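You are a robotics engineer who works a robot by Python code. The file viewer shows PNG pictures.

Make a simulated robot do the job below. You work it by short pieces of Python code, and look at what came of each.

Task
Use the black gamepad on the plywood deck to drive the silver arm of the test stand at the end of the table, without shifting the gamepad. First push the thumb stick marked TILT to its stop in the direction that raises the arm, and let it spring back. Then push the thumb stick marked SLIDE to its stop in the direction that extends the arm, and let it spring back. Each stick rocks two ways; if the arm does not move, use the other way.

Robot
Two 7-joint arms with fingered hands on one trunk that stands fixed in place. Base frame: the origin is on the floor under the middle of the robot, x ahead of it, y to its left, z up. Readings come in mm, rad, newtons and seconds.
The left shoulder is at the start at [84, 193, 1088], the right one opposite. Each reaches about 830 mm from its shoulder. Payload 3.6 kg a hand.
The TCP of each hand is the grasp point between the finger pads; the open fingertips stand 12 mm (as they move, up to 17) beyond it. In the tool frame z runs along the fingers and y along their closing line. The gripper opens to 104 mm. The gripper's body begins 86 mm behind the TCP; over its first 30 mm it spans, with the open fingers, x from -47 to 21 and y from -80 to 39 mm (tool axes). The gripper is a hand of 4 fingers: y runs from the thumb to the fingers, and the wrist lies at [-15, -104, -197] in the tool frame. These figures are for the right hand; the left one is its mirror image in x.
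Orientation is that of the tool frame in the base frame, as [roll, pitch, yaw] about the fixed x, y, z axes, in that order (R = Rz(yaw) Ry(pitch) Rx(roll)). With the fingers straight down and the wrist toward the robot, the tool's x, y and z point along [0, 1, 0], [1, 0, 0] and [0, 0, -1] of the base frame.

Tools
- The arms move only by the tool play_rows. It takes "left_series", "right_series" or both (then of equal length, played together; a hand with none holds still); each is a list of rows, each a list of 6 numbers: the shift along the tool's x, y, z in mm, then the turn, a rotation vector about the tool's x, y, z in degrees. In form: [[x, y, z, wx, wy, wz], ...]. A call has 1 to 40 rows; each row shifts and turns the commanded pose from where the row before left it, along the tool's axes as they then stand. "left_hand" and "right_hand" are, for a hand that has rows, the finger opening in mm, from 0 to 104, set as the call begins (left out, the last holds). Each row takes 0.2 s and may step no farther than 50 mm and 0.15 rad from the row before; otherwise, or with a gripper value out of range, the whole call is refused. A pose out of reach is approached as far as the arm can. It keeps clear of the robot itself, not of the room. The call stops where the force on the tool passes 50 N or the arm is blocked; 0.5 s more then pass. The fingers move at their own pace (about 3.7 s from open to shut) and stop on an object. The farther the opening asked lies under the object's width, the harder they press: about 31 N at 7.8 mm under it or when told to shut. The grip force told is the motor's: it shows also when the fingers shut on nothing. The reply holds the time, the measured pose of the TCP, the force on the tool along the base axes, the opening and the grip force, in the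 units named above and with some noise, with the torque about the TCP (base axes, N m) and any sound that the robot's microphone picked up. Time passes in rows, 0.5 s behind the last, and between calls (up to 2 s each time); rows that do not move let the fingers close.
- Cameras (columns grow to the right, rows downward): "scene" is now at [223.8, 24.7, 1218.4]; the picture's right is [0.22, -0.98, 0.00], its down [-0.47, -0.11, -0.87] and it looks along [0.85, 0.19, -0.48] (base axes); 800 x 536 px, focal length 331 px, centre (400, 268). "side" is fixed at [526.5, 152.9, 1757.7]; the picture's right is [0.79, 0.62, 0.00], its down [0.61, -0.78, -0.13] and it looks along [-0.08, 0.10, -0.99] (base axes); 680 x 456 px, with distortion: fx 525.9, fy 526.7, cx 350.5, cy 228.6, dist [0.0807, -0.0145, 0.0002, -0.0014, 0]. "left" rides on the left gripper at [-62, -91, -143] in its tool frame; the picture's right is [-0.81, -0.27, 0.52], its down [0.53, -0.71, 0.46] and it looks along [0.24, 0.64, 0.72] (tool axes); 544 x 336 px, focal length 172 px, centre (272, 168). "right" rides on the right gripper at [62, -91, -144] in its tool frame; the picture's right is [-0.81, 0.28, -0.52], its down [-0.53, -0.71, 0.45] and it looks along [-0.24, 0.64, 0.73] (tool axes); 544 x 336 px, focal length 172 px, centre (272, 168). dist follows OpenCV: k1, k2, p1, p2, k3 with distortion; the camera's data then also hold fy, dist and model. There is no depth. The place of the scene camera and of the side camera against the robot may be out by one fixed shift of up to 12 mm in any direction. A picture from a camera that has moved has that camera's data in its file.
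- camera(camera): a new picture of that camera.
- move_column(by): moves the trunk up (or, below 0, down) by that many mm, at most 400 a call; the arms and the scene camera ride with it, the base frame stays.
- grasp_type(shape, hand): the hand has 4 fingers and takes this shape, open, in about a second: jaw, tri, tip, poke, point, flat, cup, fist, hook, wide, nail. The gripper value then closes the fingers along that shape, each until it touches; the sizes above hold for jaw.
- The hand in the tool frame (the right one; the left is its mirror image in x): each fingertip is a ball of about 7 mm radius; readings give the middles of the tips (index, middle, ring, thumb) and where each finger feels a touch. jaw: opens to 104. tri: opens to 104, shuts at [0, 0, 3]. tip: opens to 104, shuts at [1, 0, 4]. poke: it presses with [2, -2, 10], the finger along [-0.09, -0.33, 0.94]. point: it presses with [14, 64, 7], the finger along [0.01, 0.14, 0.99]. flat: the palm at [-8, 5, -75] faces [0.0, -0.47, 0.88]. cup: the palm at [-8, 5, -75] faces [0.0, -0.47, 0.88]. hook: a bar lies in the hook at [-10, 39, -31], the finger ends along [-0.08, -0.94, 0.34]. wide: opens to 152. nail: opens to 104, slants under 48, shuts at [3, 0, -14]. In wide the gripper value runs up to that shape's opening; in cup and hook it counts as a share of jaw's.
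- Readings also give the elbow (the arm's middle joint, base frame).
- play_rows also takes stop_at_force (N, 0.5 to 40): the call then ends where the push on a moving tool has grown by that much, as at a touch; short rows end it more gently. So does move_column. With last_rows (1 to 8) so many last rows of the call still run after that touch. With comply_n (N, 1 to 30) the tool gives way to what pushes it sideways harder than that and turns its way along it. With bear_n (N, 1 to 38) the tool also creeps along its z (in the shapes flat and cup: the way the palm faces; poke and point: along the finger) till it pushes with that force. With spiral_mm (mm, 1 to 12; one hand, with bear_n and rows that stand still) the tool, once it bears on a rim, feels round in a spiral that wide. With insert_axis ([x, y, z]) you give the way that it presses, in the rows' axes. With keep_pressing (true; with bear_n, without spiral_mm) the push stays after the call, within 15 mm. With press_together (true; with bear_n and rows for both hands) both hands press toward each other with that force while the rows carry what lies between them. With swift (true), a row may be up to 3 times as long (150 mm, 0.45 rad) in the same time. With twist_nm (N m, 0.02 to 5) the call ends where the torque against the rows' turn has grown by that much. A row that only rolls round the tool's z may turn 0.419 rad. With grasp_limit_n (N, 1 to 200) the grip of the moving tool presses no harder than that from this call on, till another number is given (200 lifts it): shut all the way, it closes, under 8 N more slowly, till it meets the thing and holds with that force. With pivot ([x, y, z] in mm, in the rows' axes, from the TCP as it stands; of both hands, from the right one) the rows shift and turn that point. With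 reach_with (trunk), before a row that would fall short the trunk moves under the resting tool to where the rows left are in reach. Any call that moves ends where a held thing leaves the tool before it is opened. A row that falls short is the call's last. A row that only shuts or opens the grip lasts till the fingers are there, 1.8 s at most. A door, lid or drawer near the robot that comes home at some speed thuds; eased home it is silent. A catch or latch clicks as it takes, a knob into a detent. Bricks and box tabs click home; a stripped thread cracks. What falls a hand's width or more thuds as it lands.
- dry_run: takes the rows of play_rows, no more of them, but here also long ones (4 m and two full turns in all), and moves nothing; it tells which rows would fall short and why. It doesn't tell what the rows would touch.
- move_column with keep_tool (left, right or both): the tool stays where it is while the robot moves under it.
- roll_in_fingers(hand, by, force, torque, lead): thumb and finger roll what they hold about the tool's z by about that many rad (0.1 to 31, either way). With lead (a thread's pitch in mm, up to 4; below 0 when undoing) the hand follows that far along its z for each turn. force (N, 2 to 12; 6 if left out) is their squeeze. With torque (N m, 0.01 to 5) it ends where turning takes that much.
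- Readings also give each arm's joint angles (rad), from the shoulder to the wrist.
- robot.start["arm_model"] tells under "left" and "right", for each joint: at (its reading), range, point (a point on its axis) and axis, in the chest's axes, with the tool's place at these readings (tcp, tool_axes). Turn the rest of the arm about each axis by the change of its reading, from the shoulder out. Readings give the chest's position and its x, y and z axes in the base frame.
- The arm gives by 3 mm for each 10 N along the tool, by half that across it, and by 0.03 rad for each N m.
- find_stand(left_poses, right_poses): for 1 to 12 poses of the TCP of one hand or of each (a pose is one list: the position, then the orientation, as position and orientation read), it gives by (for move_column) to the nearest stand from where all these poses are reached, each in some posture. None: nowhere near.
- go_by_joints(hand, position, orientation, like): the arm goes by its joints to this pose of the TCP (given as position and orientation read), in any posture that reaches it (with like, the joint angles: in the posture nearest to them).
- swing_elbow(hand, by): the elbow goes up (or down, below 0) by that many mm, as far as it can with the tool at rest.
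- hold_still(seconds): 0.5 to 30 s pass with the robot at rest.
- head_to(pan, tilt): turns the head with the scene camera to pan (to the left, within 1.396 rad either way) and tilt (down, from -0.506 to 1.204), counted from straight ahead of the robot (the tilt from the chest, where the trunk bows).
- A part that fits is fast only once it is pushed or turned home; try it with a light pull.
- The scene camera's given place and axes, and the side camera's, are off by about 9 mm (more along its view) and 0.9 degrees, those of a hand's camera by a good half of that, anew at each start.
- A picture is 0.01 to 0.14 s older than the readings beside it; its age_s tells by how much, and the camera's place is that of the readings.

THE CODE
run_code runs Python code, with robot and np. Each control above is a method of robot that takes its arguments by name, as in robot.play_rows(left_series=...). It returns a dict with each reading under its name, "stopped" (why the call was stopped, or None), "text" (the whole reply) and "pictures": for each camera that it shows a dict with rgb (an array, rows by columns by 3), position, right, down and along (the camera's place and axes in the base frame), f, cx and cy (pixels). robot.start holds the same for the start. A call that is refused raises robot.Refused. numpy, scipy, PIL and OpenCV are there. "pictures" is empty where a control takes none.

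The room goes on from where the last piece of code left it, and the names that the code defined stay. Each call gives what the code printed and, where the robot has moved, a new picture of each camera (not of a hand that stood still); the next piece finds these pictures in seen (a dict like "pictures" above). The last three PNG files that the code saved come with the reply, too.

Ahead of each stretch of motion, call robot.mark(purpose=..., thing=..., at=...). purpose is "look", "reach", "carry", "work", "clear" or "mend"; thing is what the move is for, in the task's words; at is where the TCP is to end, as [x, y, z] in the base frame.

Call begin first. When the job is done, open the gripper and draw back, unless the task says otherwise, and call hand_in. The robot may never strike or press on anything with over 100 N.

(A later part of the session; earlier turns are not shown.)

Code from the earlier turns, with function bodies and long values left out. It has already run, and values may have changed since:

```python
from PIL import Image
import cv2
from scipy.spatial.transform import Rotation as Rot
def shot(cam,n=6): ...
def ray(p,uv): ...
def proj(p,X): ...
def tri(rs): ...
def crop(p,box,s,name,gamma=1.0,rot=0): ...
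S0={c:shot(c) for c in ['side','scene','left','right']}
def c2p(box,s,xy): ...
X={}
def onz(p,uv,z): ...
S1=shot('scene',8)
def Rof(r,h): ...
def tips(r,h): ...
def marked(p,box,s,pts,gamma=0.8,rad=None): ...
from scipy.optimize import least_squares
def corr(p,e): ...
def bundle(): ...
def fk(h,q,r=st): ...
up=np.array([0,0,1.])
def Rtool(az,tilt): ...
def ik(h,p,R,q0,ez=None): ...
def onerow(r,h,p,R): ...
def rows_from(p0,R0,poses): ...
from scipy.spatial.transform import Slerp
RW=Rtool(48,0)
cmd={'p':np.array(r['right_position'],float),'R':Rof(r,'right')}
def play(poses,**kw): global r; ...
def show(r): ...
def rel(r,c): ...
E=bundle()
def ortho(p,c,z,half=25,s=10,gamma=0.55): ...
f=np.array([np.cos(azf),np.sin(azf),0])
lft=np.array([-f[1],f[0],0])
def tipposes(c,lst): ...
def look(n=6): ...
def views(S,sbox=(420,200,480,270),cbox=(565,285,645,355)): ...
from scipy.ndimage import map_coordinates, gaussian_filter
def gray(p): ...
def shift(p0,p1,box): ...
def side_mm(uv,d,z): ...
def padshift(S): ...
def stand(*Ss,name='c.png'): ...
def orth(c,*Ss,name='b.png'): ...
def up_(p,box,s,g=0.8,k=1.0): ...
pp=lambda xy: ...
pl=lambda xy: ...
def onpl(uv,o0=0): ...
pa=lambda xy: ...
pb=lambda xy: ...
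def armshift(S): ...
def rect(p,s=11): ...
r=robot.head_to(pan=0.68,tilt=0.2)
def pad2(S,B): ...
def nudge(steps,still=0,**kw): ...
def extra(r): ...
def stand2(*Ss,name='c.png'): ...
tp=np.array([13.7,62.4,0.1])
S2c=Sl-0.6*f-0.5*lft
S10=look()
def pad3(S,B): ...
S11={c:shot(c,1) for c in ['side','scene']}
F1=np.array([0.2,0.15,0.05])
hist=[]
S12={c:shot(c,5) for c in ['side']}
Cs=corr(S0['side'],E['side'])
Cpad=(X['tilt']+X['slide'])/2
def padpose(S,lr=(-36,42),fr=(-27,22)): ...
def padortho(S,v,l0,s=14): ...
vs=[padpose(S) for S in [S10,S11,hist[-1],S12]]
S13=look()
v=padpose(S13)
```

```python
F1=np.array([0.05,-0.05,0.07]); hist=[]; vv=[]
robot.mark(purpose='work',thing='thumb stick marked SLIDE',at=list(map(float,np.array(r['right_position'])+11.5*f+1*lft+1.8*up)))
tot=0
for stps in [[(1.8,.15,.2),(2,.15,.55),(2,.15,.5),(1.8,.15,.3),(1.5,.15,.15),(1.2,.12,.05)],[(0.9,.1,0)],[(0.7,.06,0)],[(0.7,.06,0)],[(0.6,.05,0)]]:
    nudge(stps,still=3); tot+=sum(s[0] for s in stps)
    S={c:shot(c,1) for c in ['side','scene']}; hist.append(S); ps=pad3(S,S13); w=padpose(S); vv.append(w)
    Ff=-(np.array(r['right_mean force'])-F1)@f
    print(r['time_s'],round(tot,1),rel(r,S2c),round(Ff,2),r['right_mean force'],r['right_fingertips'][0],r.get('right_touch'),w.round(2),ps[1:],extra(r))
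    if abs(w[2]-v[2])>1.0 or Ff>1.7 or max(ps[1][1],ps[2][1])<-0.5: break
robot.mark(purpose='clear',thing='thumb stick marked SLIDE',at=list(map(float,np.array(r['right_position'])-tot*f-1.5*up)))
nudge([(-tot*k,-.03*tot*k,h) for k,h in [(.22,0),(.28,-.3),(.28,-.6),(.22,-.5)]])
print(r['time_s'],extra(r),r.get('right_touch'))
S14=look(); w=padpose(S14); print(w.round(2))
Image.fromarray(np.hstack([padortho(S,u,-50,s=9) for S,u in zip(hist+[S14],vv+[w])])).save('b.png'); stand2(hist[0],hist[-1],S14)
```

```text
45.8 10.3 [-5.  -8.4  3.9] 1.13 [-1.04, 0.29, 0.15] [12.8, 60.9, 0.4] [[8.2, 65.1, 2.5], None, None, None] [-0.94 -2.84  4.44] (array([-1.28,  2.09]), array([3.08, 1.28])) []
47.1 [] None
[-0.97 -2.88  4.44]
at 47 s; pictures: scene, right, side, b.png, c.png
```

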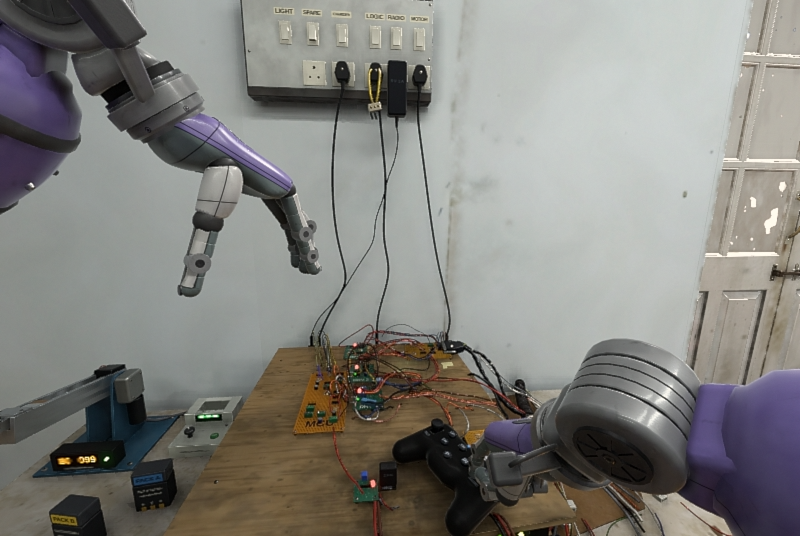

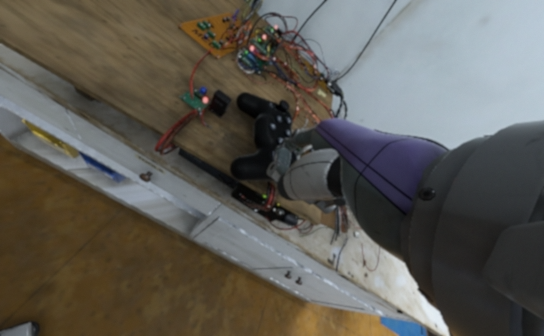

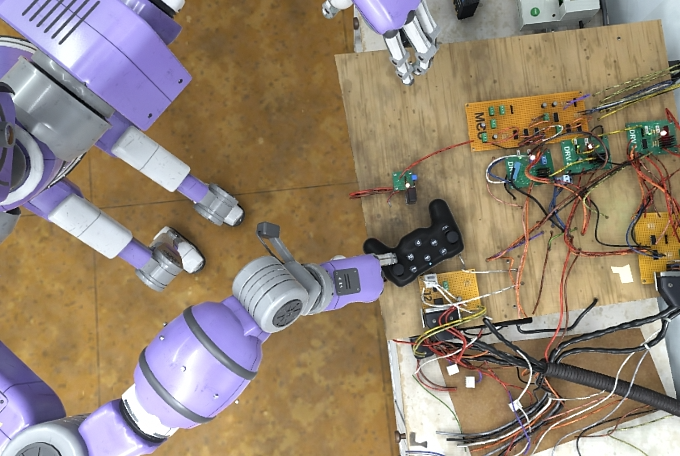

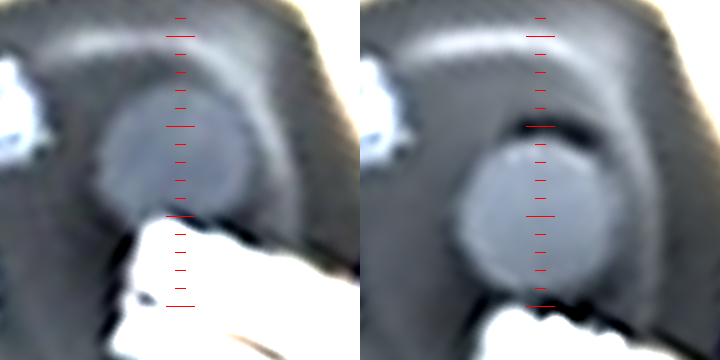

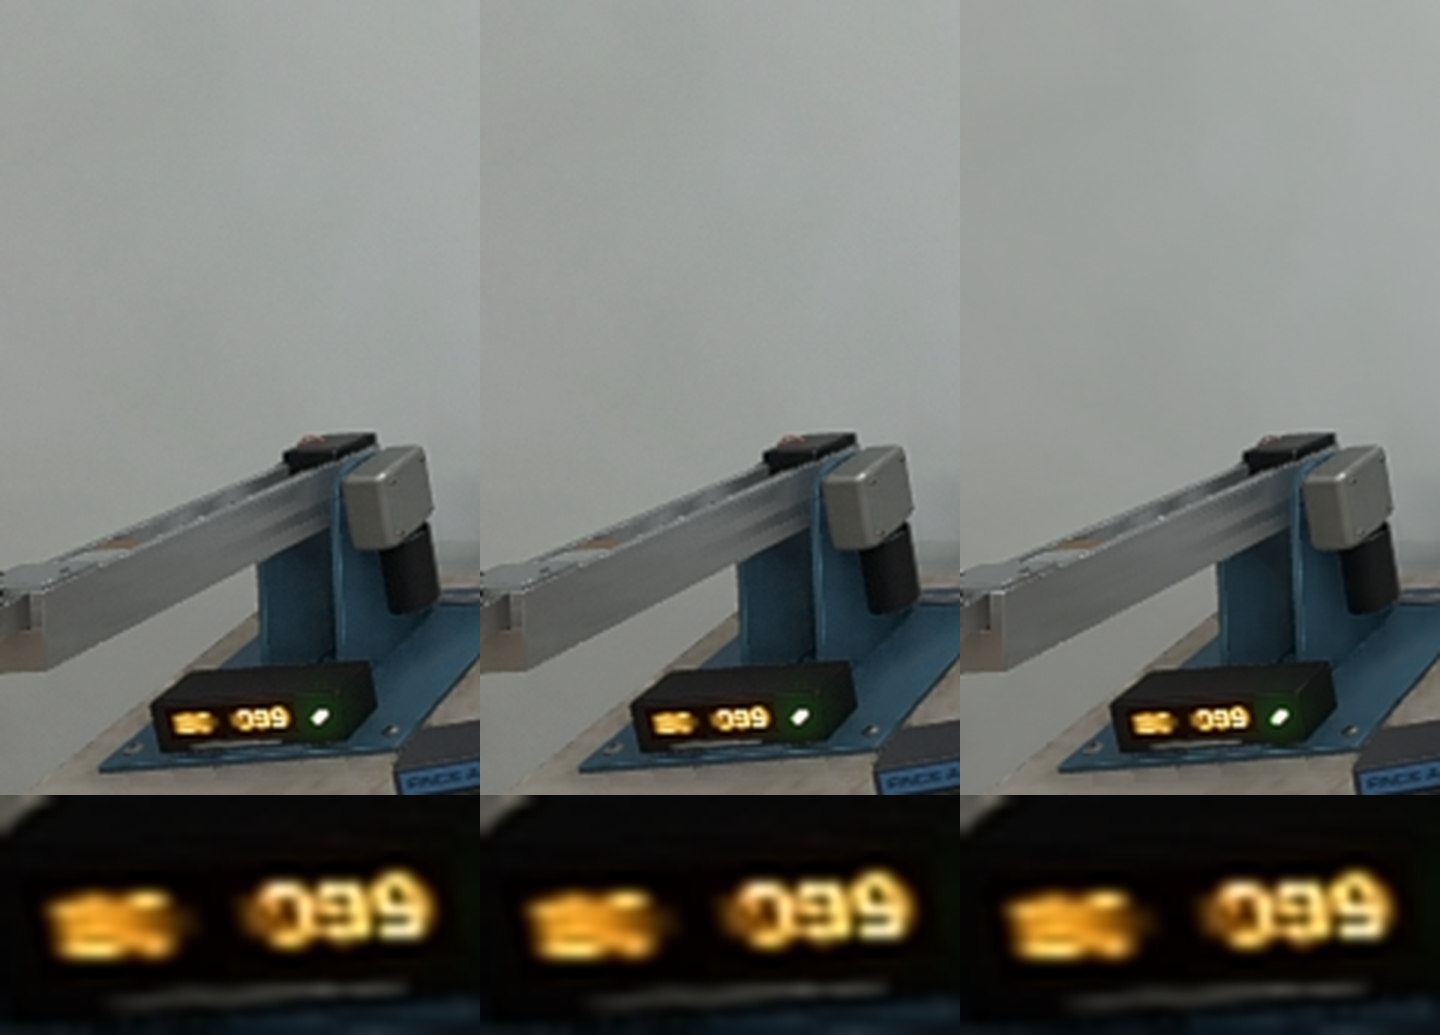

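```python
def toPad(x): d=x-Cpad; return np.round([d@f,d@lft,x[2]],1)
for k in X: print(k,toPad(X[k]))
C0=corr(S0['scene'],E['scene']); C1=corr(S1,E['scene'])
print('deck corner',toPad(tri([ray(Cs,(335,54.5)),ray(C1,(338,365))])[0]),toPad(tri([ray(Cs,(386.5,339.5)),ray(C1,(763,451))])[0]))
print('near handle end',toPad(tri([ray(Cs,c2p((355,185),8,(162,468))),ray(C0,c2p((210,280),8,(645,750))),ray(corr(S0['left'],E['left']),c2p((295,125),12,(785,478)))])[0]))
print('far handle end',toPad(tri([ray(Cs,c2p((355,185),8,(714,196))),ray(C0,c2p((210,280),8,(212,437))),ray(corr(S0['left'],E['left']),c2p((295,125),12,(208,575)))])[0]))
def big(p,z,s=5):
    Lg,Fg=np.meshgrid(np.arange(90,-90,-1/s),np.arange(40,-80,-1/s))
    uv=proj(p,Cpad*[1,1,0]+z*up+Fg.reshape(-1,1)*f+Lg.reshape(-1,1)*lft).reshape(*Lg.shape,2).astype(np.float32)
    a=(np.clip(np.asarray(p['rgb'])/255,0,1)**.55*330).astype(np.float32)
    o=np.clip(cv2.remap(a,uv[...,0],uv[...,1],cv2.INTER_CUBIC),0,255).astype(np.uint8).copy()
    for i in range(-80,90,10):
        for j in range(-70,40,10): cv2.circle(o,((90-i)*s,(40-j)*s),3 if i%50==0 and j%50==0 else 1,(255,0,0),-1)
    return o
Image.fromarray(np.vstack([np.hstack([big(Cs,914.5),big(corr(S0['left'],E['left']),914.5)]),np.hstack([big(C0,914.5),big(corr(S14['side'],E['side']),895)])])).save('a.png')
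```

```text
tilt [-1.000e-01  4.980e+01  9.257e+02]
slide [ 1.000e-01 -4.980e+01  9.255e+02]
b1 [-2.02e+01  2.00e-01  9.18e+02]
b2 [ -7.6  21.9 917.9]
b3 [ 11.9  28.4 917.3]
b4 [7.600e+00 3.000e-01 9.174e+02]
b5 [ -7.5 -21.7 917.5]
b6 [ 11.3 -27.6 917.1]
led [1.83e+01 4.00e-01 9.13e+02]
Ltilt [-18.4  50.9 914.4]
Lslide [-19.4 -49.6 914.7]
deck corner [-378.2   23.4  876. ] [  97.3 -117.   870.3]
near handle end [-52.8 -64.1 886.9]
far handle end [-52.9  64.9 888. ]
at 47 s; pictures: a.png
```

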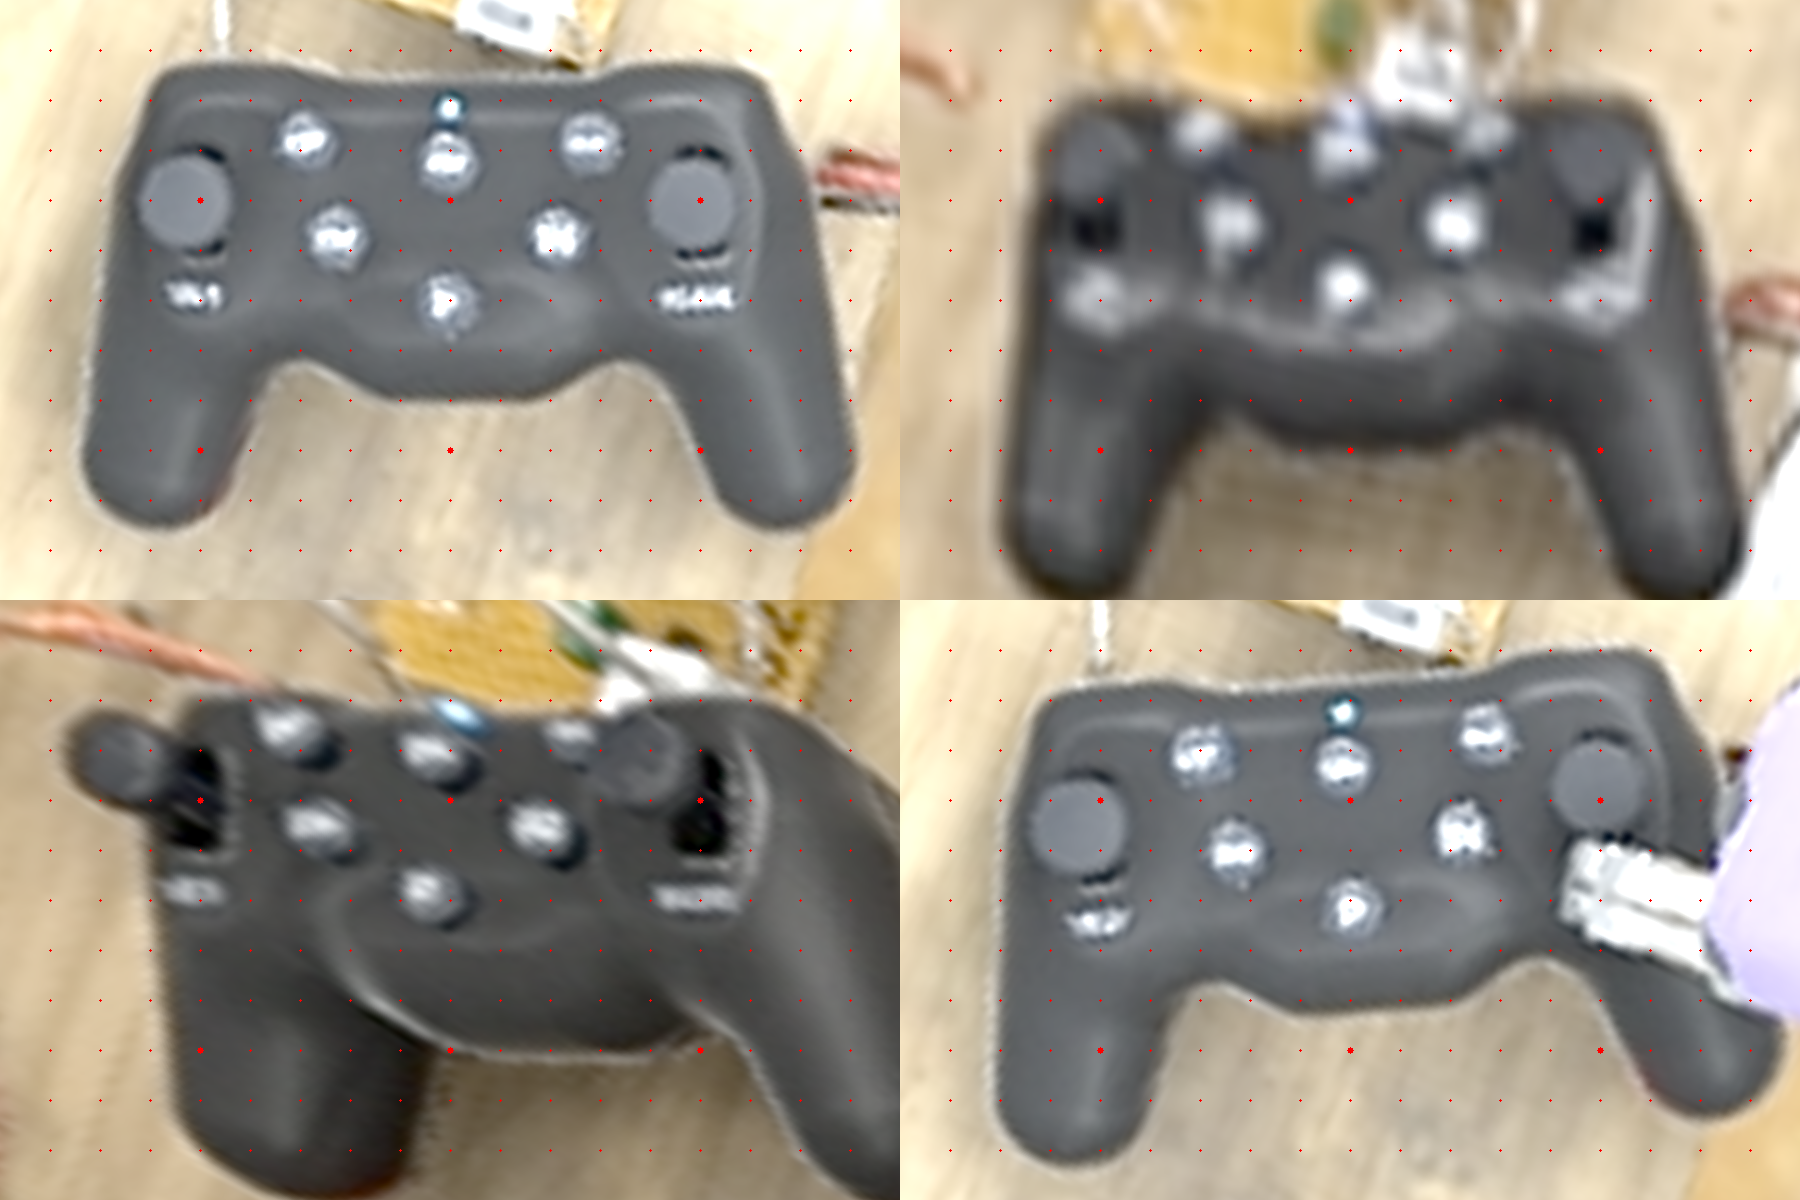

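```python
def padW(a,b,z): return Cpad*[1,1,0]+a*f+b*lft+z*up
RL=Rtool(-25,0); tpL=np.array([-2.6,0.2,3.8])
robot.mark(purpose='mend',thing='black gamepad',at=list(map(float,padW(-32.5,-94.5,890)-RW@tp)))
r=robot.grasp_type(shape='poke',hand='left'); print(r['left_fingertips'])
cmdL={'p':np.array(r['left_position'],float),'R':Rof(r,'left')}
off=np.array(r['right_position'])-cmd['p']; print('off',off.round(1))
def bez(P,N):
    out=[]
    for i in range(1,N+1):
        s=0.5-0.5*np.cos(np.pi*i/N); Q=[np.array(p,float) for p in P]
        while len(Q)>1: Q=[(1-s)*a+s*b for a,b in zip(Q,Q[1:])]
        out.append((s,Q[0]))
    return out
def play2(pr,pl,dry=False,**kw):
    global r
    a={}
    if pr: a['right_series']=rows_from(cmd['p'],cmd['R'],pr)
    if pl: a['left_series']=rows_from(cmdL['p'],cmdL['R'],pl)
    if dry: return robot.dry_run(**a)['text']
    r=robot.play_rows(**a,**kw)
    if pr: cmd['p'],cmd['R']=pr[-1]
    if pl: cmdL['p'],cmdL['R']=pl[-1]
    return r
N=16
t0=cmd['p']+off+RW@tp; print(toPad(t0))
pr=[(t-RW@tp-off,RW) for s,t in bez([t0,padW(-28,-80,932),padW(-32,-98,930),padW(-32.5,-94.5,890)],N)]
l0=cmdL['p']+cmdL['R']@tpL; l1=padW(-17,35,945); slL=Slerp([0,1],Rot.from_matrix([cmdL['R'],RL]))
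pl_=[(t-slL(min(s,1)).as_matrix()@tpL,slL(min(s,1)).as_matrix()) for s,t in bez([l0,l1+110*up-30*f,l1],N)]
dr=play2(pr,pl_,dry=True); print(dr)
if dr.startswith('every row'):
    play2(pr,pl_); print(r['text']); print(toPad(tips(r,'right')[0]),toPad(tips(r,'left')[0]))
    S15=look(); print(padpose(S15,(-36,10),(-14,22)).round(2))
    tt=np.vstack([tips(r,'right')[0],tips(r,'left')[0]])
    Image.fromarray(marked(S15['side'],(350,190,480,300),9,proj(Cs,tt),0.6)).save('a.png')
    Image.fromarray(marked(S15['left'],(180,100,400,260),6,proj(corr(S15['left'],E['left']),tt),0.6)).save('b.png')
    Image.fromarray(marked(S15['scene'],(380,390,540,536),7,proj(corr(S15['scene'],E['scene']),tt),0.6)).save('c.png')
```

```text
[[-1.9, 2.6, 3.9], [9.3, -2.6, -44.7], [25.1, -6.0, -52.8], [-12.3, -0.3, -36.9]]
off [ 1.1 -0.2 -0.6]
[-15.9 -56.5 927.3]
every row is in reach
left fingertips at the last pose, as now bent (base frame): [[585.0, 307.0, 944.0], [584.0, 320.0, 993.0], [587.0, 336.0, 1001.0], [578.0, 299.0, 985.0]]
right fingertips at the last pose, as now bent (base frame): [[514.0, 197.0, 891.0], [485.0, 130.0, 949.0], [494.0, 118.0, 954.0], [489.0, 177.0, 918.0]]
time_s: 52.3
left_position: [583.5, 309.4, 947.1]
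left_orientation: [-3.141, -0.003, 1.136]
left_force: [0.0, -0.1, -0.8]
left_moment: [0.01, 0.02, 0.0]
left_gripper_width: 0.2
left_grasp_force: 0.0
left_shape: poke
left_fingertips: [[-2.9, -0.5, 3.1], [9.0, -3.7, -47.4], [25.1, -6.6, -54.9], [-5.6, -2.8, -41.4]]
left_joint angles: [-0.227, 2.086, 0.709, 1.653, 1.927, -0.74, -0.037]
left_elbow: [221.9, 455.8, 1189.6]
right_position: [481.7, 142.1, 892.6]
right_orientation: [-3.14, 0.001, 2.407]
right_force: [0.0, -0.4, 0.4]
right_moment: [-0.01, -0.03, 0.01]
right_gripper_width: 96.1
right_grasp_force: 0.0
right_shape: point
right_fingertips: [[13.6, 64.1, -0.5], [-10.2, -6.8, -58.3], [-24.8, -9.5, -62.8], [17.8, 31.0, -27.2]]
right_joint angles: [2.22, 0.222, -1.637, 1.798, -2.002, 1.052, -2.26]
right_elbow: [394.7, -232.6, 1109.0]
left joints allow a turn about the tool's z of: [1.571, -2.269]
right joints allow a turn about the tool's z of: [1.92, -0.349]
trunk travel left (down, up): [-318.0, 218.0]
chest position: [67.2, -0.4, 1098.9]
chest axes: [[0.8354, 0.0, -0.5496], [0.0, 1.0, 0.0], [0.5496, 0.0, 0.8354]]
head pan, tilt: [0.681, 0.199]
[-32.3 -92.4 893. ] [-16.4  34.  944. ]
[-1.08 -2.92  4.81]
at 52 s; pictures: scene, right, left, side, a.png, b.png, c.png
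```

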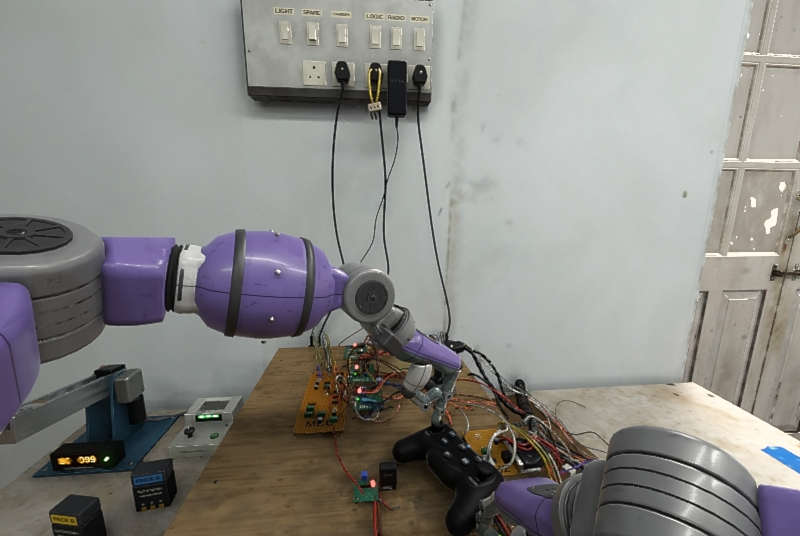

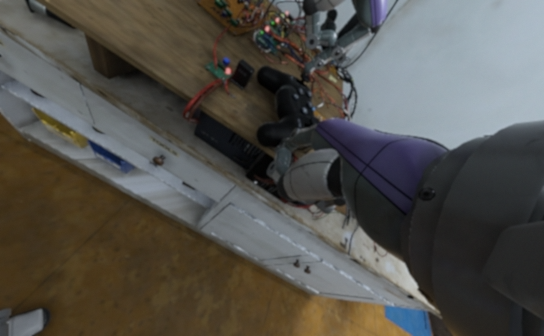

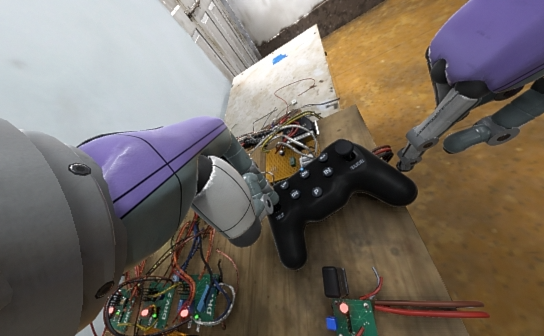

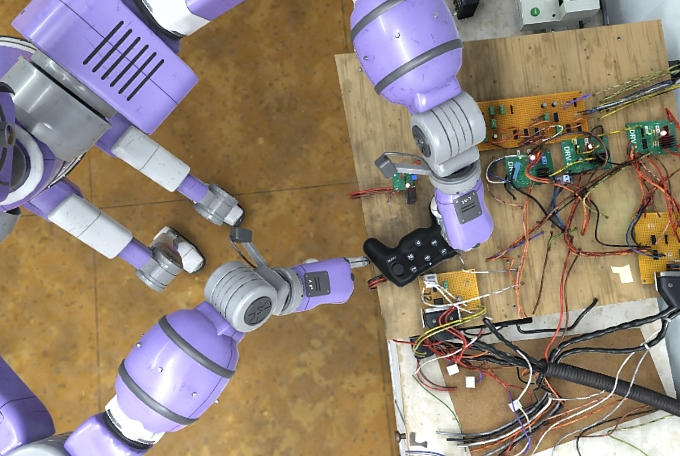

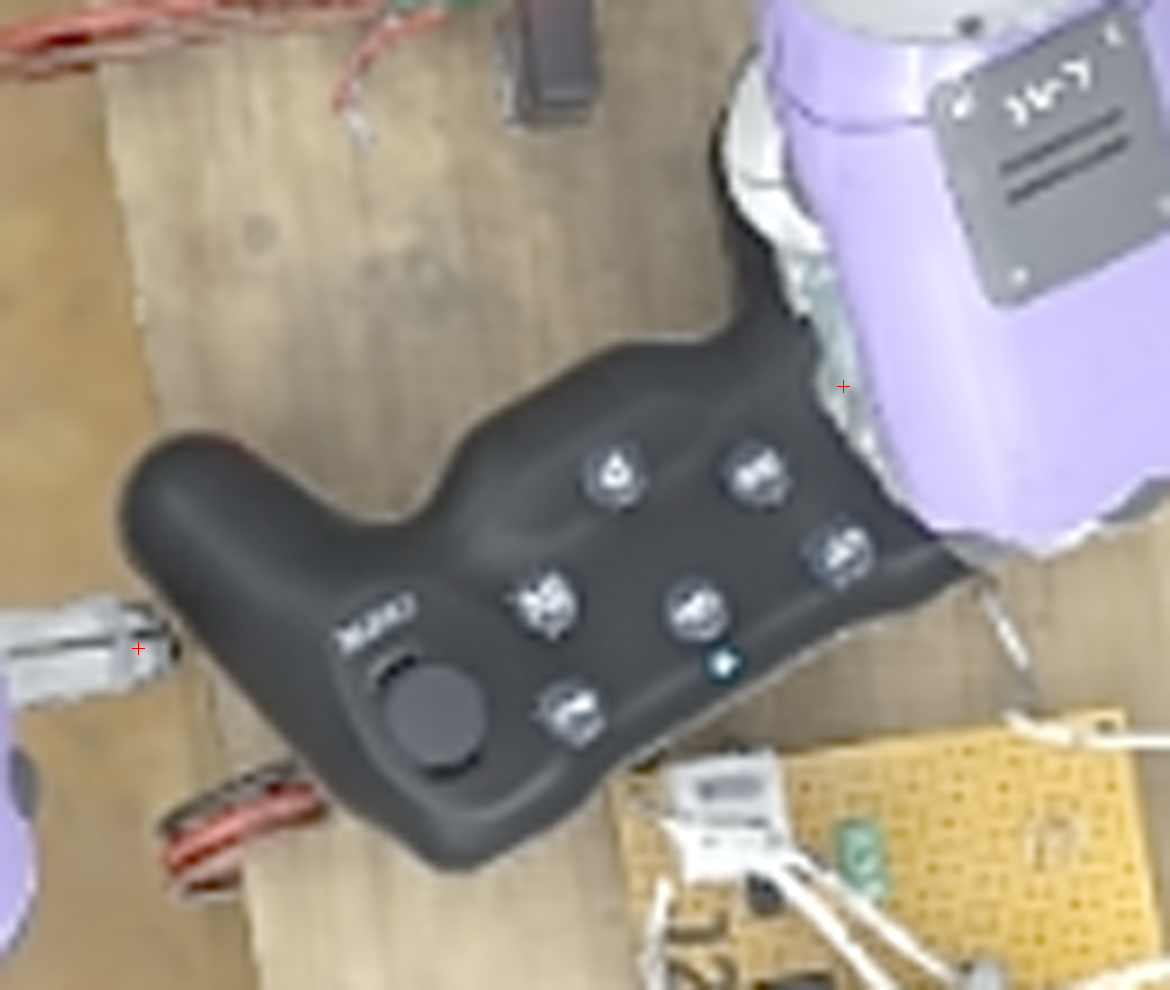

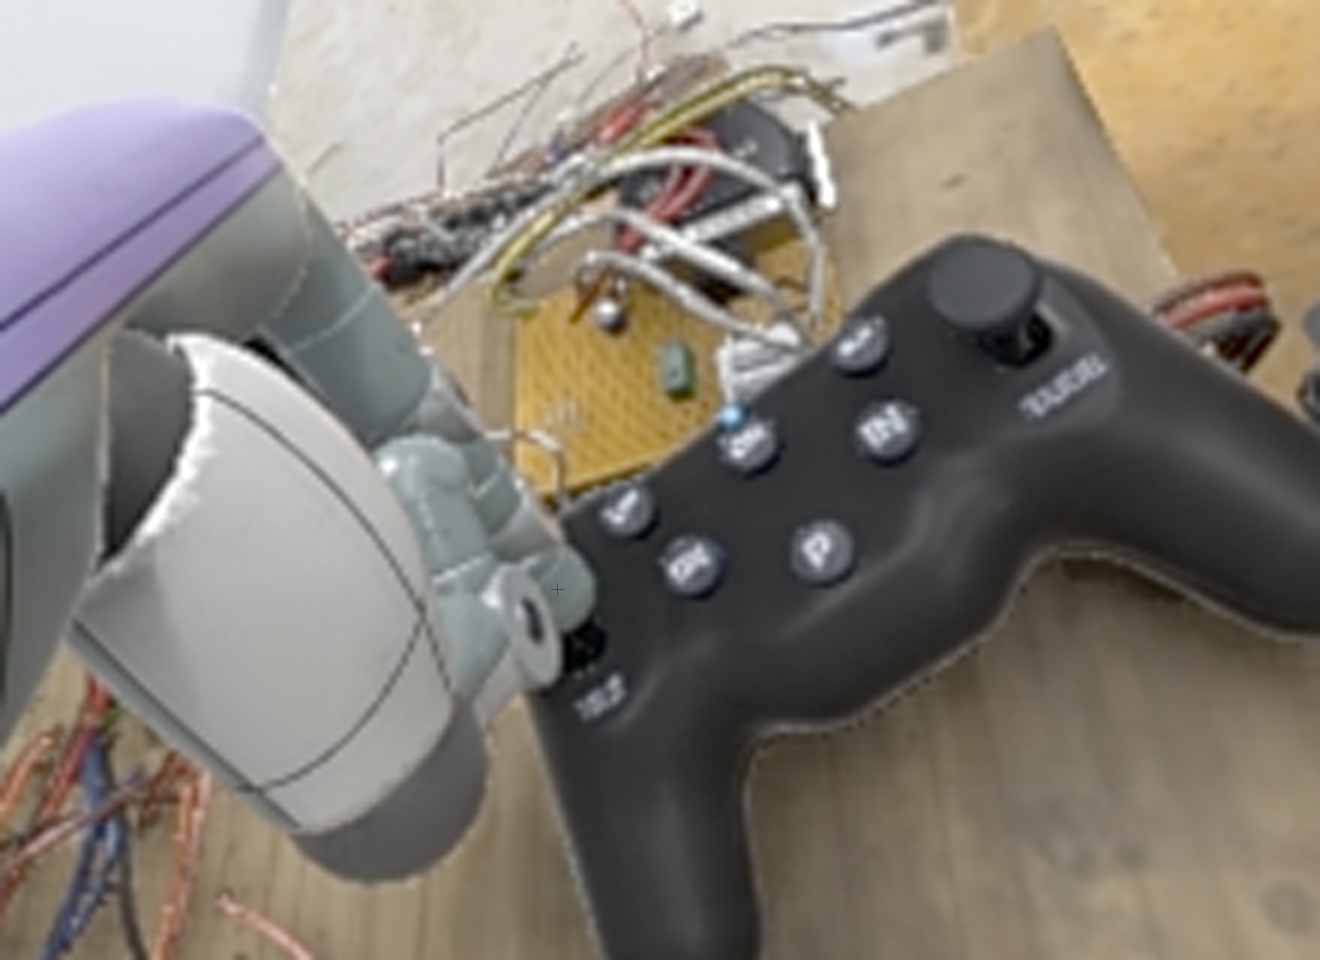

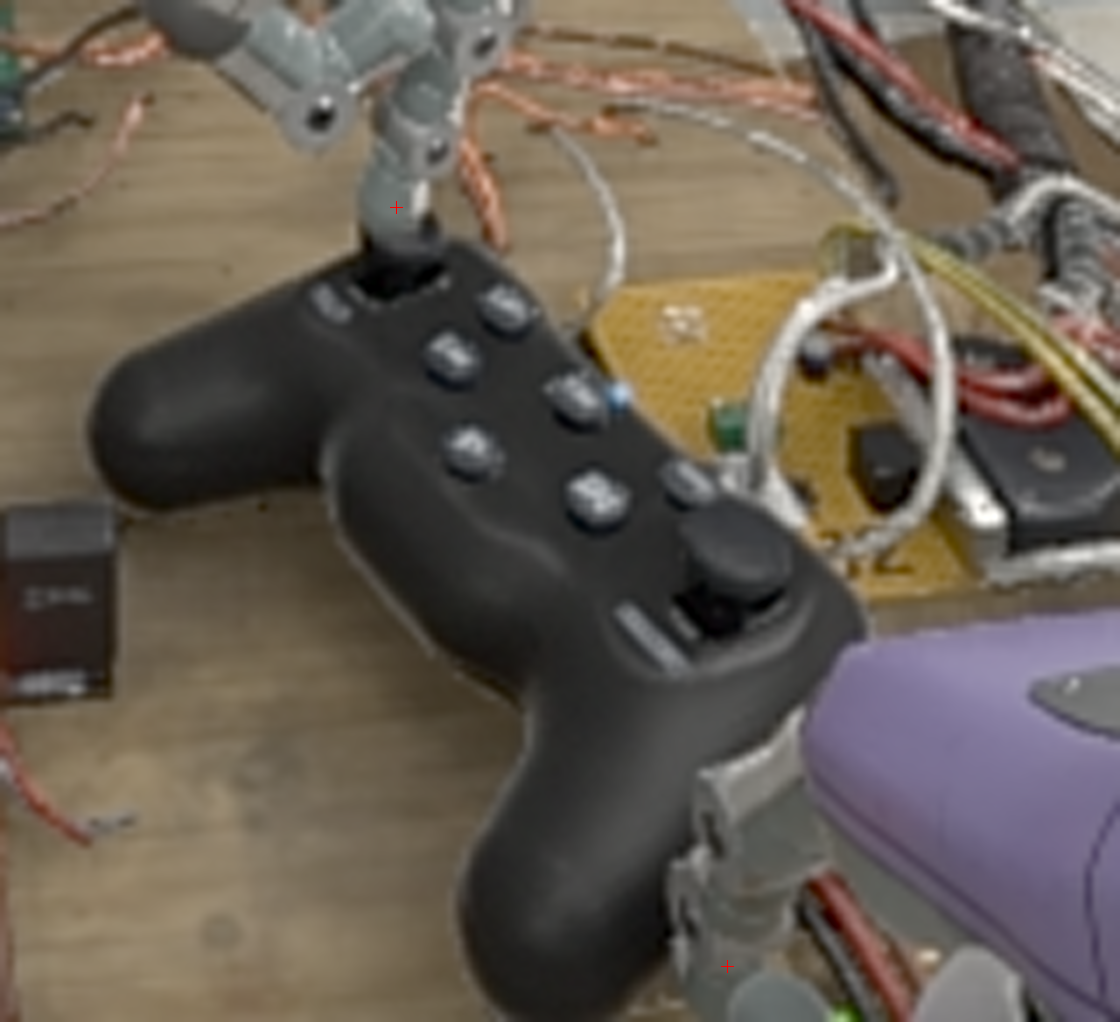

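```python
def pp2(S): return padpose(S,(-36,12),(-27,22))
print(pp2(S14).round(2),pp2(S15).round(2))
robot.mark(purpose='mend',thing='black gamepad',at=list(map(float,np.array(r['right_position'])-6.5*f+8*lft)))
nudge([(-1.2,1.3,-.8),(-1.2,1.3,-.3),(-1.1,1.3,0),(-1.0,1.3,0),(-0.9,1.2,0)],still=3,stop_at_force=5)
S16={c:shot(c,4) for c in ['side','scene','left']}; w=pp2(S16)
print(r['time_s'],r['stopped'],toPad(tips(r,'right')[0]),r.get('right_mean force'),r.get('right_touch'),r['right_fingertips'][0],w.round(2),extra(r))
Image.fromarray(np.hstack([big(Cs,905),big(corr(S16['side'],E['side']),905)])).save('a.png')
```

```text
[-1.02 -2.88  4.67] [-1.02 -2.91  4.69]
54.0 None [-38.  -88.7 887.7] [-0.31, -0.66, 0.23] [[19.0, 67.3, -2.1], None, None, None] [14.2, 60.9, 0.4] [-2.07  0.11  1.42] []
at 54 s; pictures: scene, right, side, a.png
```

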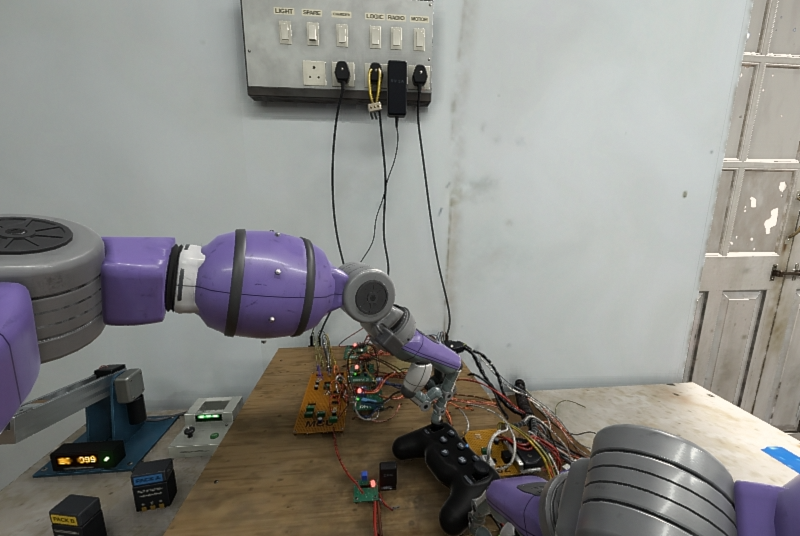

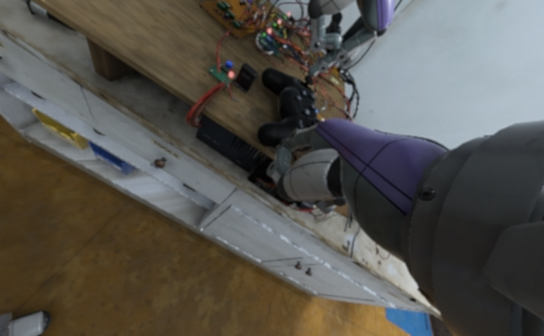

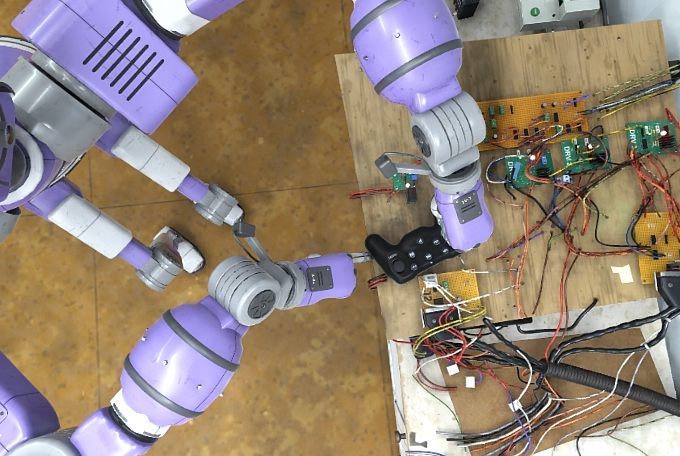

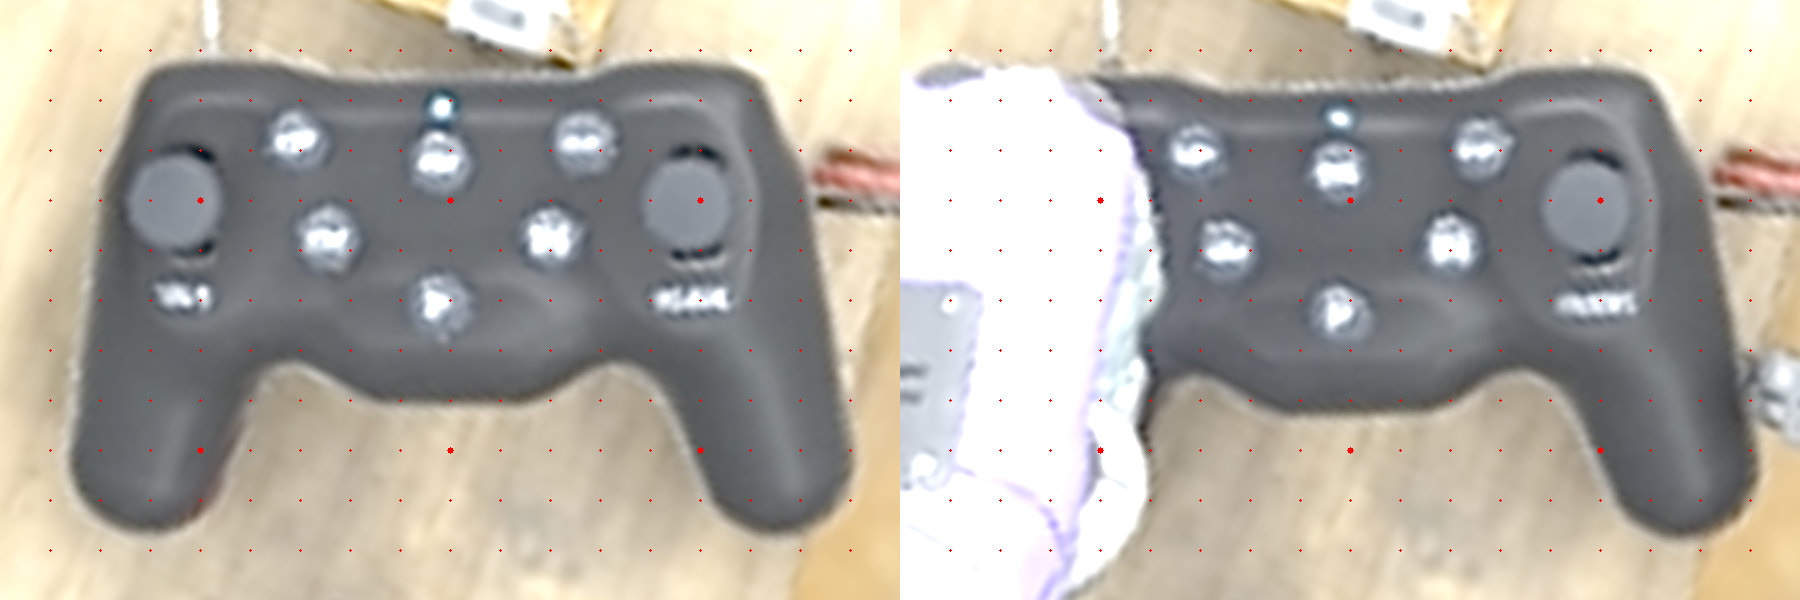

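```python
off=np.array(r['right_position'])-cmd['p']; offL=np.array(r['left_position'])-cmdL['p']; tpL=np.array([-2.7,0,3.3]); print(off.round(1),offL.round(1))
off=np.array([0.9,0.2,-0.4])
robot.mark(purpose='reach',thing='black gamepad, to hold it still',at=list(map(float,padW(-19.8,34.7,920.5)-RL@tpL)))
N=9
t0=cmd['p']+off+RW@tp
pr=[(t-RW@tp-off,RW) for s,t in bez([t0,t0-9*lft+3*f+22*up,padW(-28,-85,940),padW(-20.5,-49,927.5)],N)]
print([toPad(p+off+RW@tp) for p,_ in pr])
l0=cmdL['p']+offL+RL@tpL
pl_=[(t-RL@tpL-offL,RL) for s,t in bez([l0,padW(-20.3,34.5,938),padW(-19.8,34.7,925.5)],N)]
play2(pr+[pr[-1]]*2,pl_+[pl_[-1]]*2)
print(r['text']); print(toPad(tips(r,'right')[0]),toPad(tips(r,'left')[0]))
S17=look(4); print(pp2(S17).round(2))
def views2(S):
    tt=np.vstack([tips(r,'right')[0],tips(r,'left')[0]])
    Image.fromarray(marked(S['left'],(230,80,430,240),6,proj(corr(S['left'],E['left']),tt),0.6)).save('b.png')
    Image.fromarray(marked(S['scene'],(380,390,540,536),7,proj(corr(S['scene'],E['scene']),tt),0.6)).save('c.png')
views2(S17)
```

```text
[ 2.1  0.1 -1.4] [ 0.9 -1.2 -1.4]
[array([-38. , -88.6, 891.1]), array([-37.1, -90.1, 897. ]), array([-35.3, -90.6, 906.1]), array([-32.7, -88.1, 916.5]), array([-29.4, -81.5, 925.2]), array([-26. , -71.5, 929.9]), array([-23.1, -60.6, 930.3]), array([-21.2, -52.2, 928.5]), array([-20.5, -49. , 927.5])]
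time_s: 56.3
left_position: [579.7, 312.5, 928.7]
left_orientation: [-3.141, -0.003, 1.136]
left_force: [0.5, 0.3, -0.8]
left_mean force: [-0.3, -0.39, -0.09]
left_moment: [-0.03, 0.02, 0.01]
left_gripper_width: 0.2
left_grasp_force: 0.1
left_shape: poke
left_fingertips: [[-2.9, -0.5, 3.1], [9.0, -3.7, -47.4], [25.1, -6.6, -54.9], [-5.6, -2.8, -41.4]]
left_joint angles: [-0.25, 2.07, 0.689, 1.672, 1.901, -0.7, -0.028]
left_elbow: [221.7, 456.0, 1182.9]
right_position: [511.8, 178.5, 927.7]
right_orientation: [-3.14, 0.001, 2.407]
right_force: [0.3, -0.2, 0.1]
right_mean force: [0.35, 0.2, -0.02]
right_moment: [-0.01, 0.0, 0.02]
right_gripper_width: 0.0
right_grasp_force: 0.1
right_shape: point
right_fingertips: [[15.1, 63.0, -0.1], [-10.2, -6.8, -58.3], [-24.8, -9.5, -62.8], [17.8, 31.0, -27.2]]
right_joint angles: [2.262, 0.094, -1.581, 1.562, -1.88, 1.068, -2.403]
right_elbow: [397.3, -194.7, 1118.3]
left joints allow a turn about the tool's z of: [1.571, -2.443]
right joints allow a turn about the tool's z of: [1.396, -0.349]
trunk travel left (down, up): [-318.0, 218.0]
chest position: [67.2, -0.4, 1098.9]
chest axes: [[0.8354, 0.0, -0.5496], [0.0, 1.0, 0.0], [0.5496, 0.0, 0.8354]]
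head pan, tilt: [0.681, 0.199]
[-21.9 -47.4 927.7] [-21.2  35.2 925.6]
[-2.03  0.13  1.42]
at 56 s; pictures: scene, right, left, side, b.png, c.png
```

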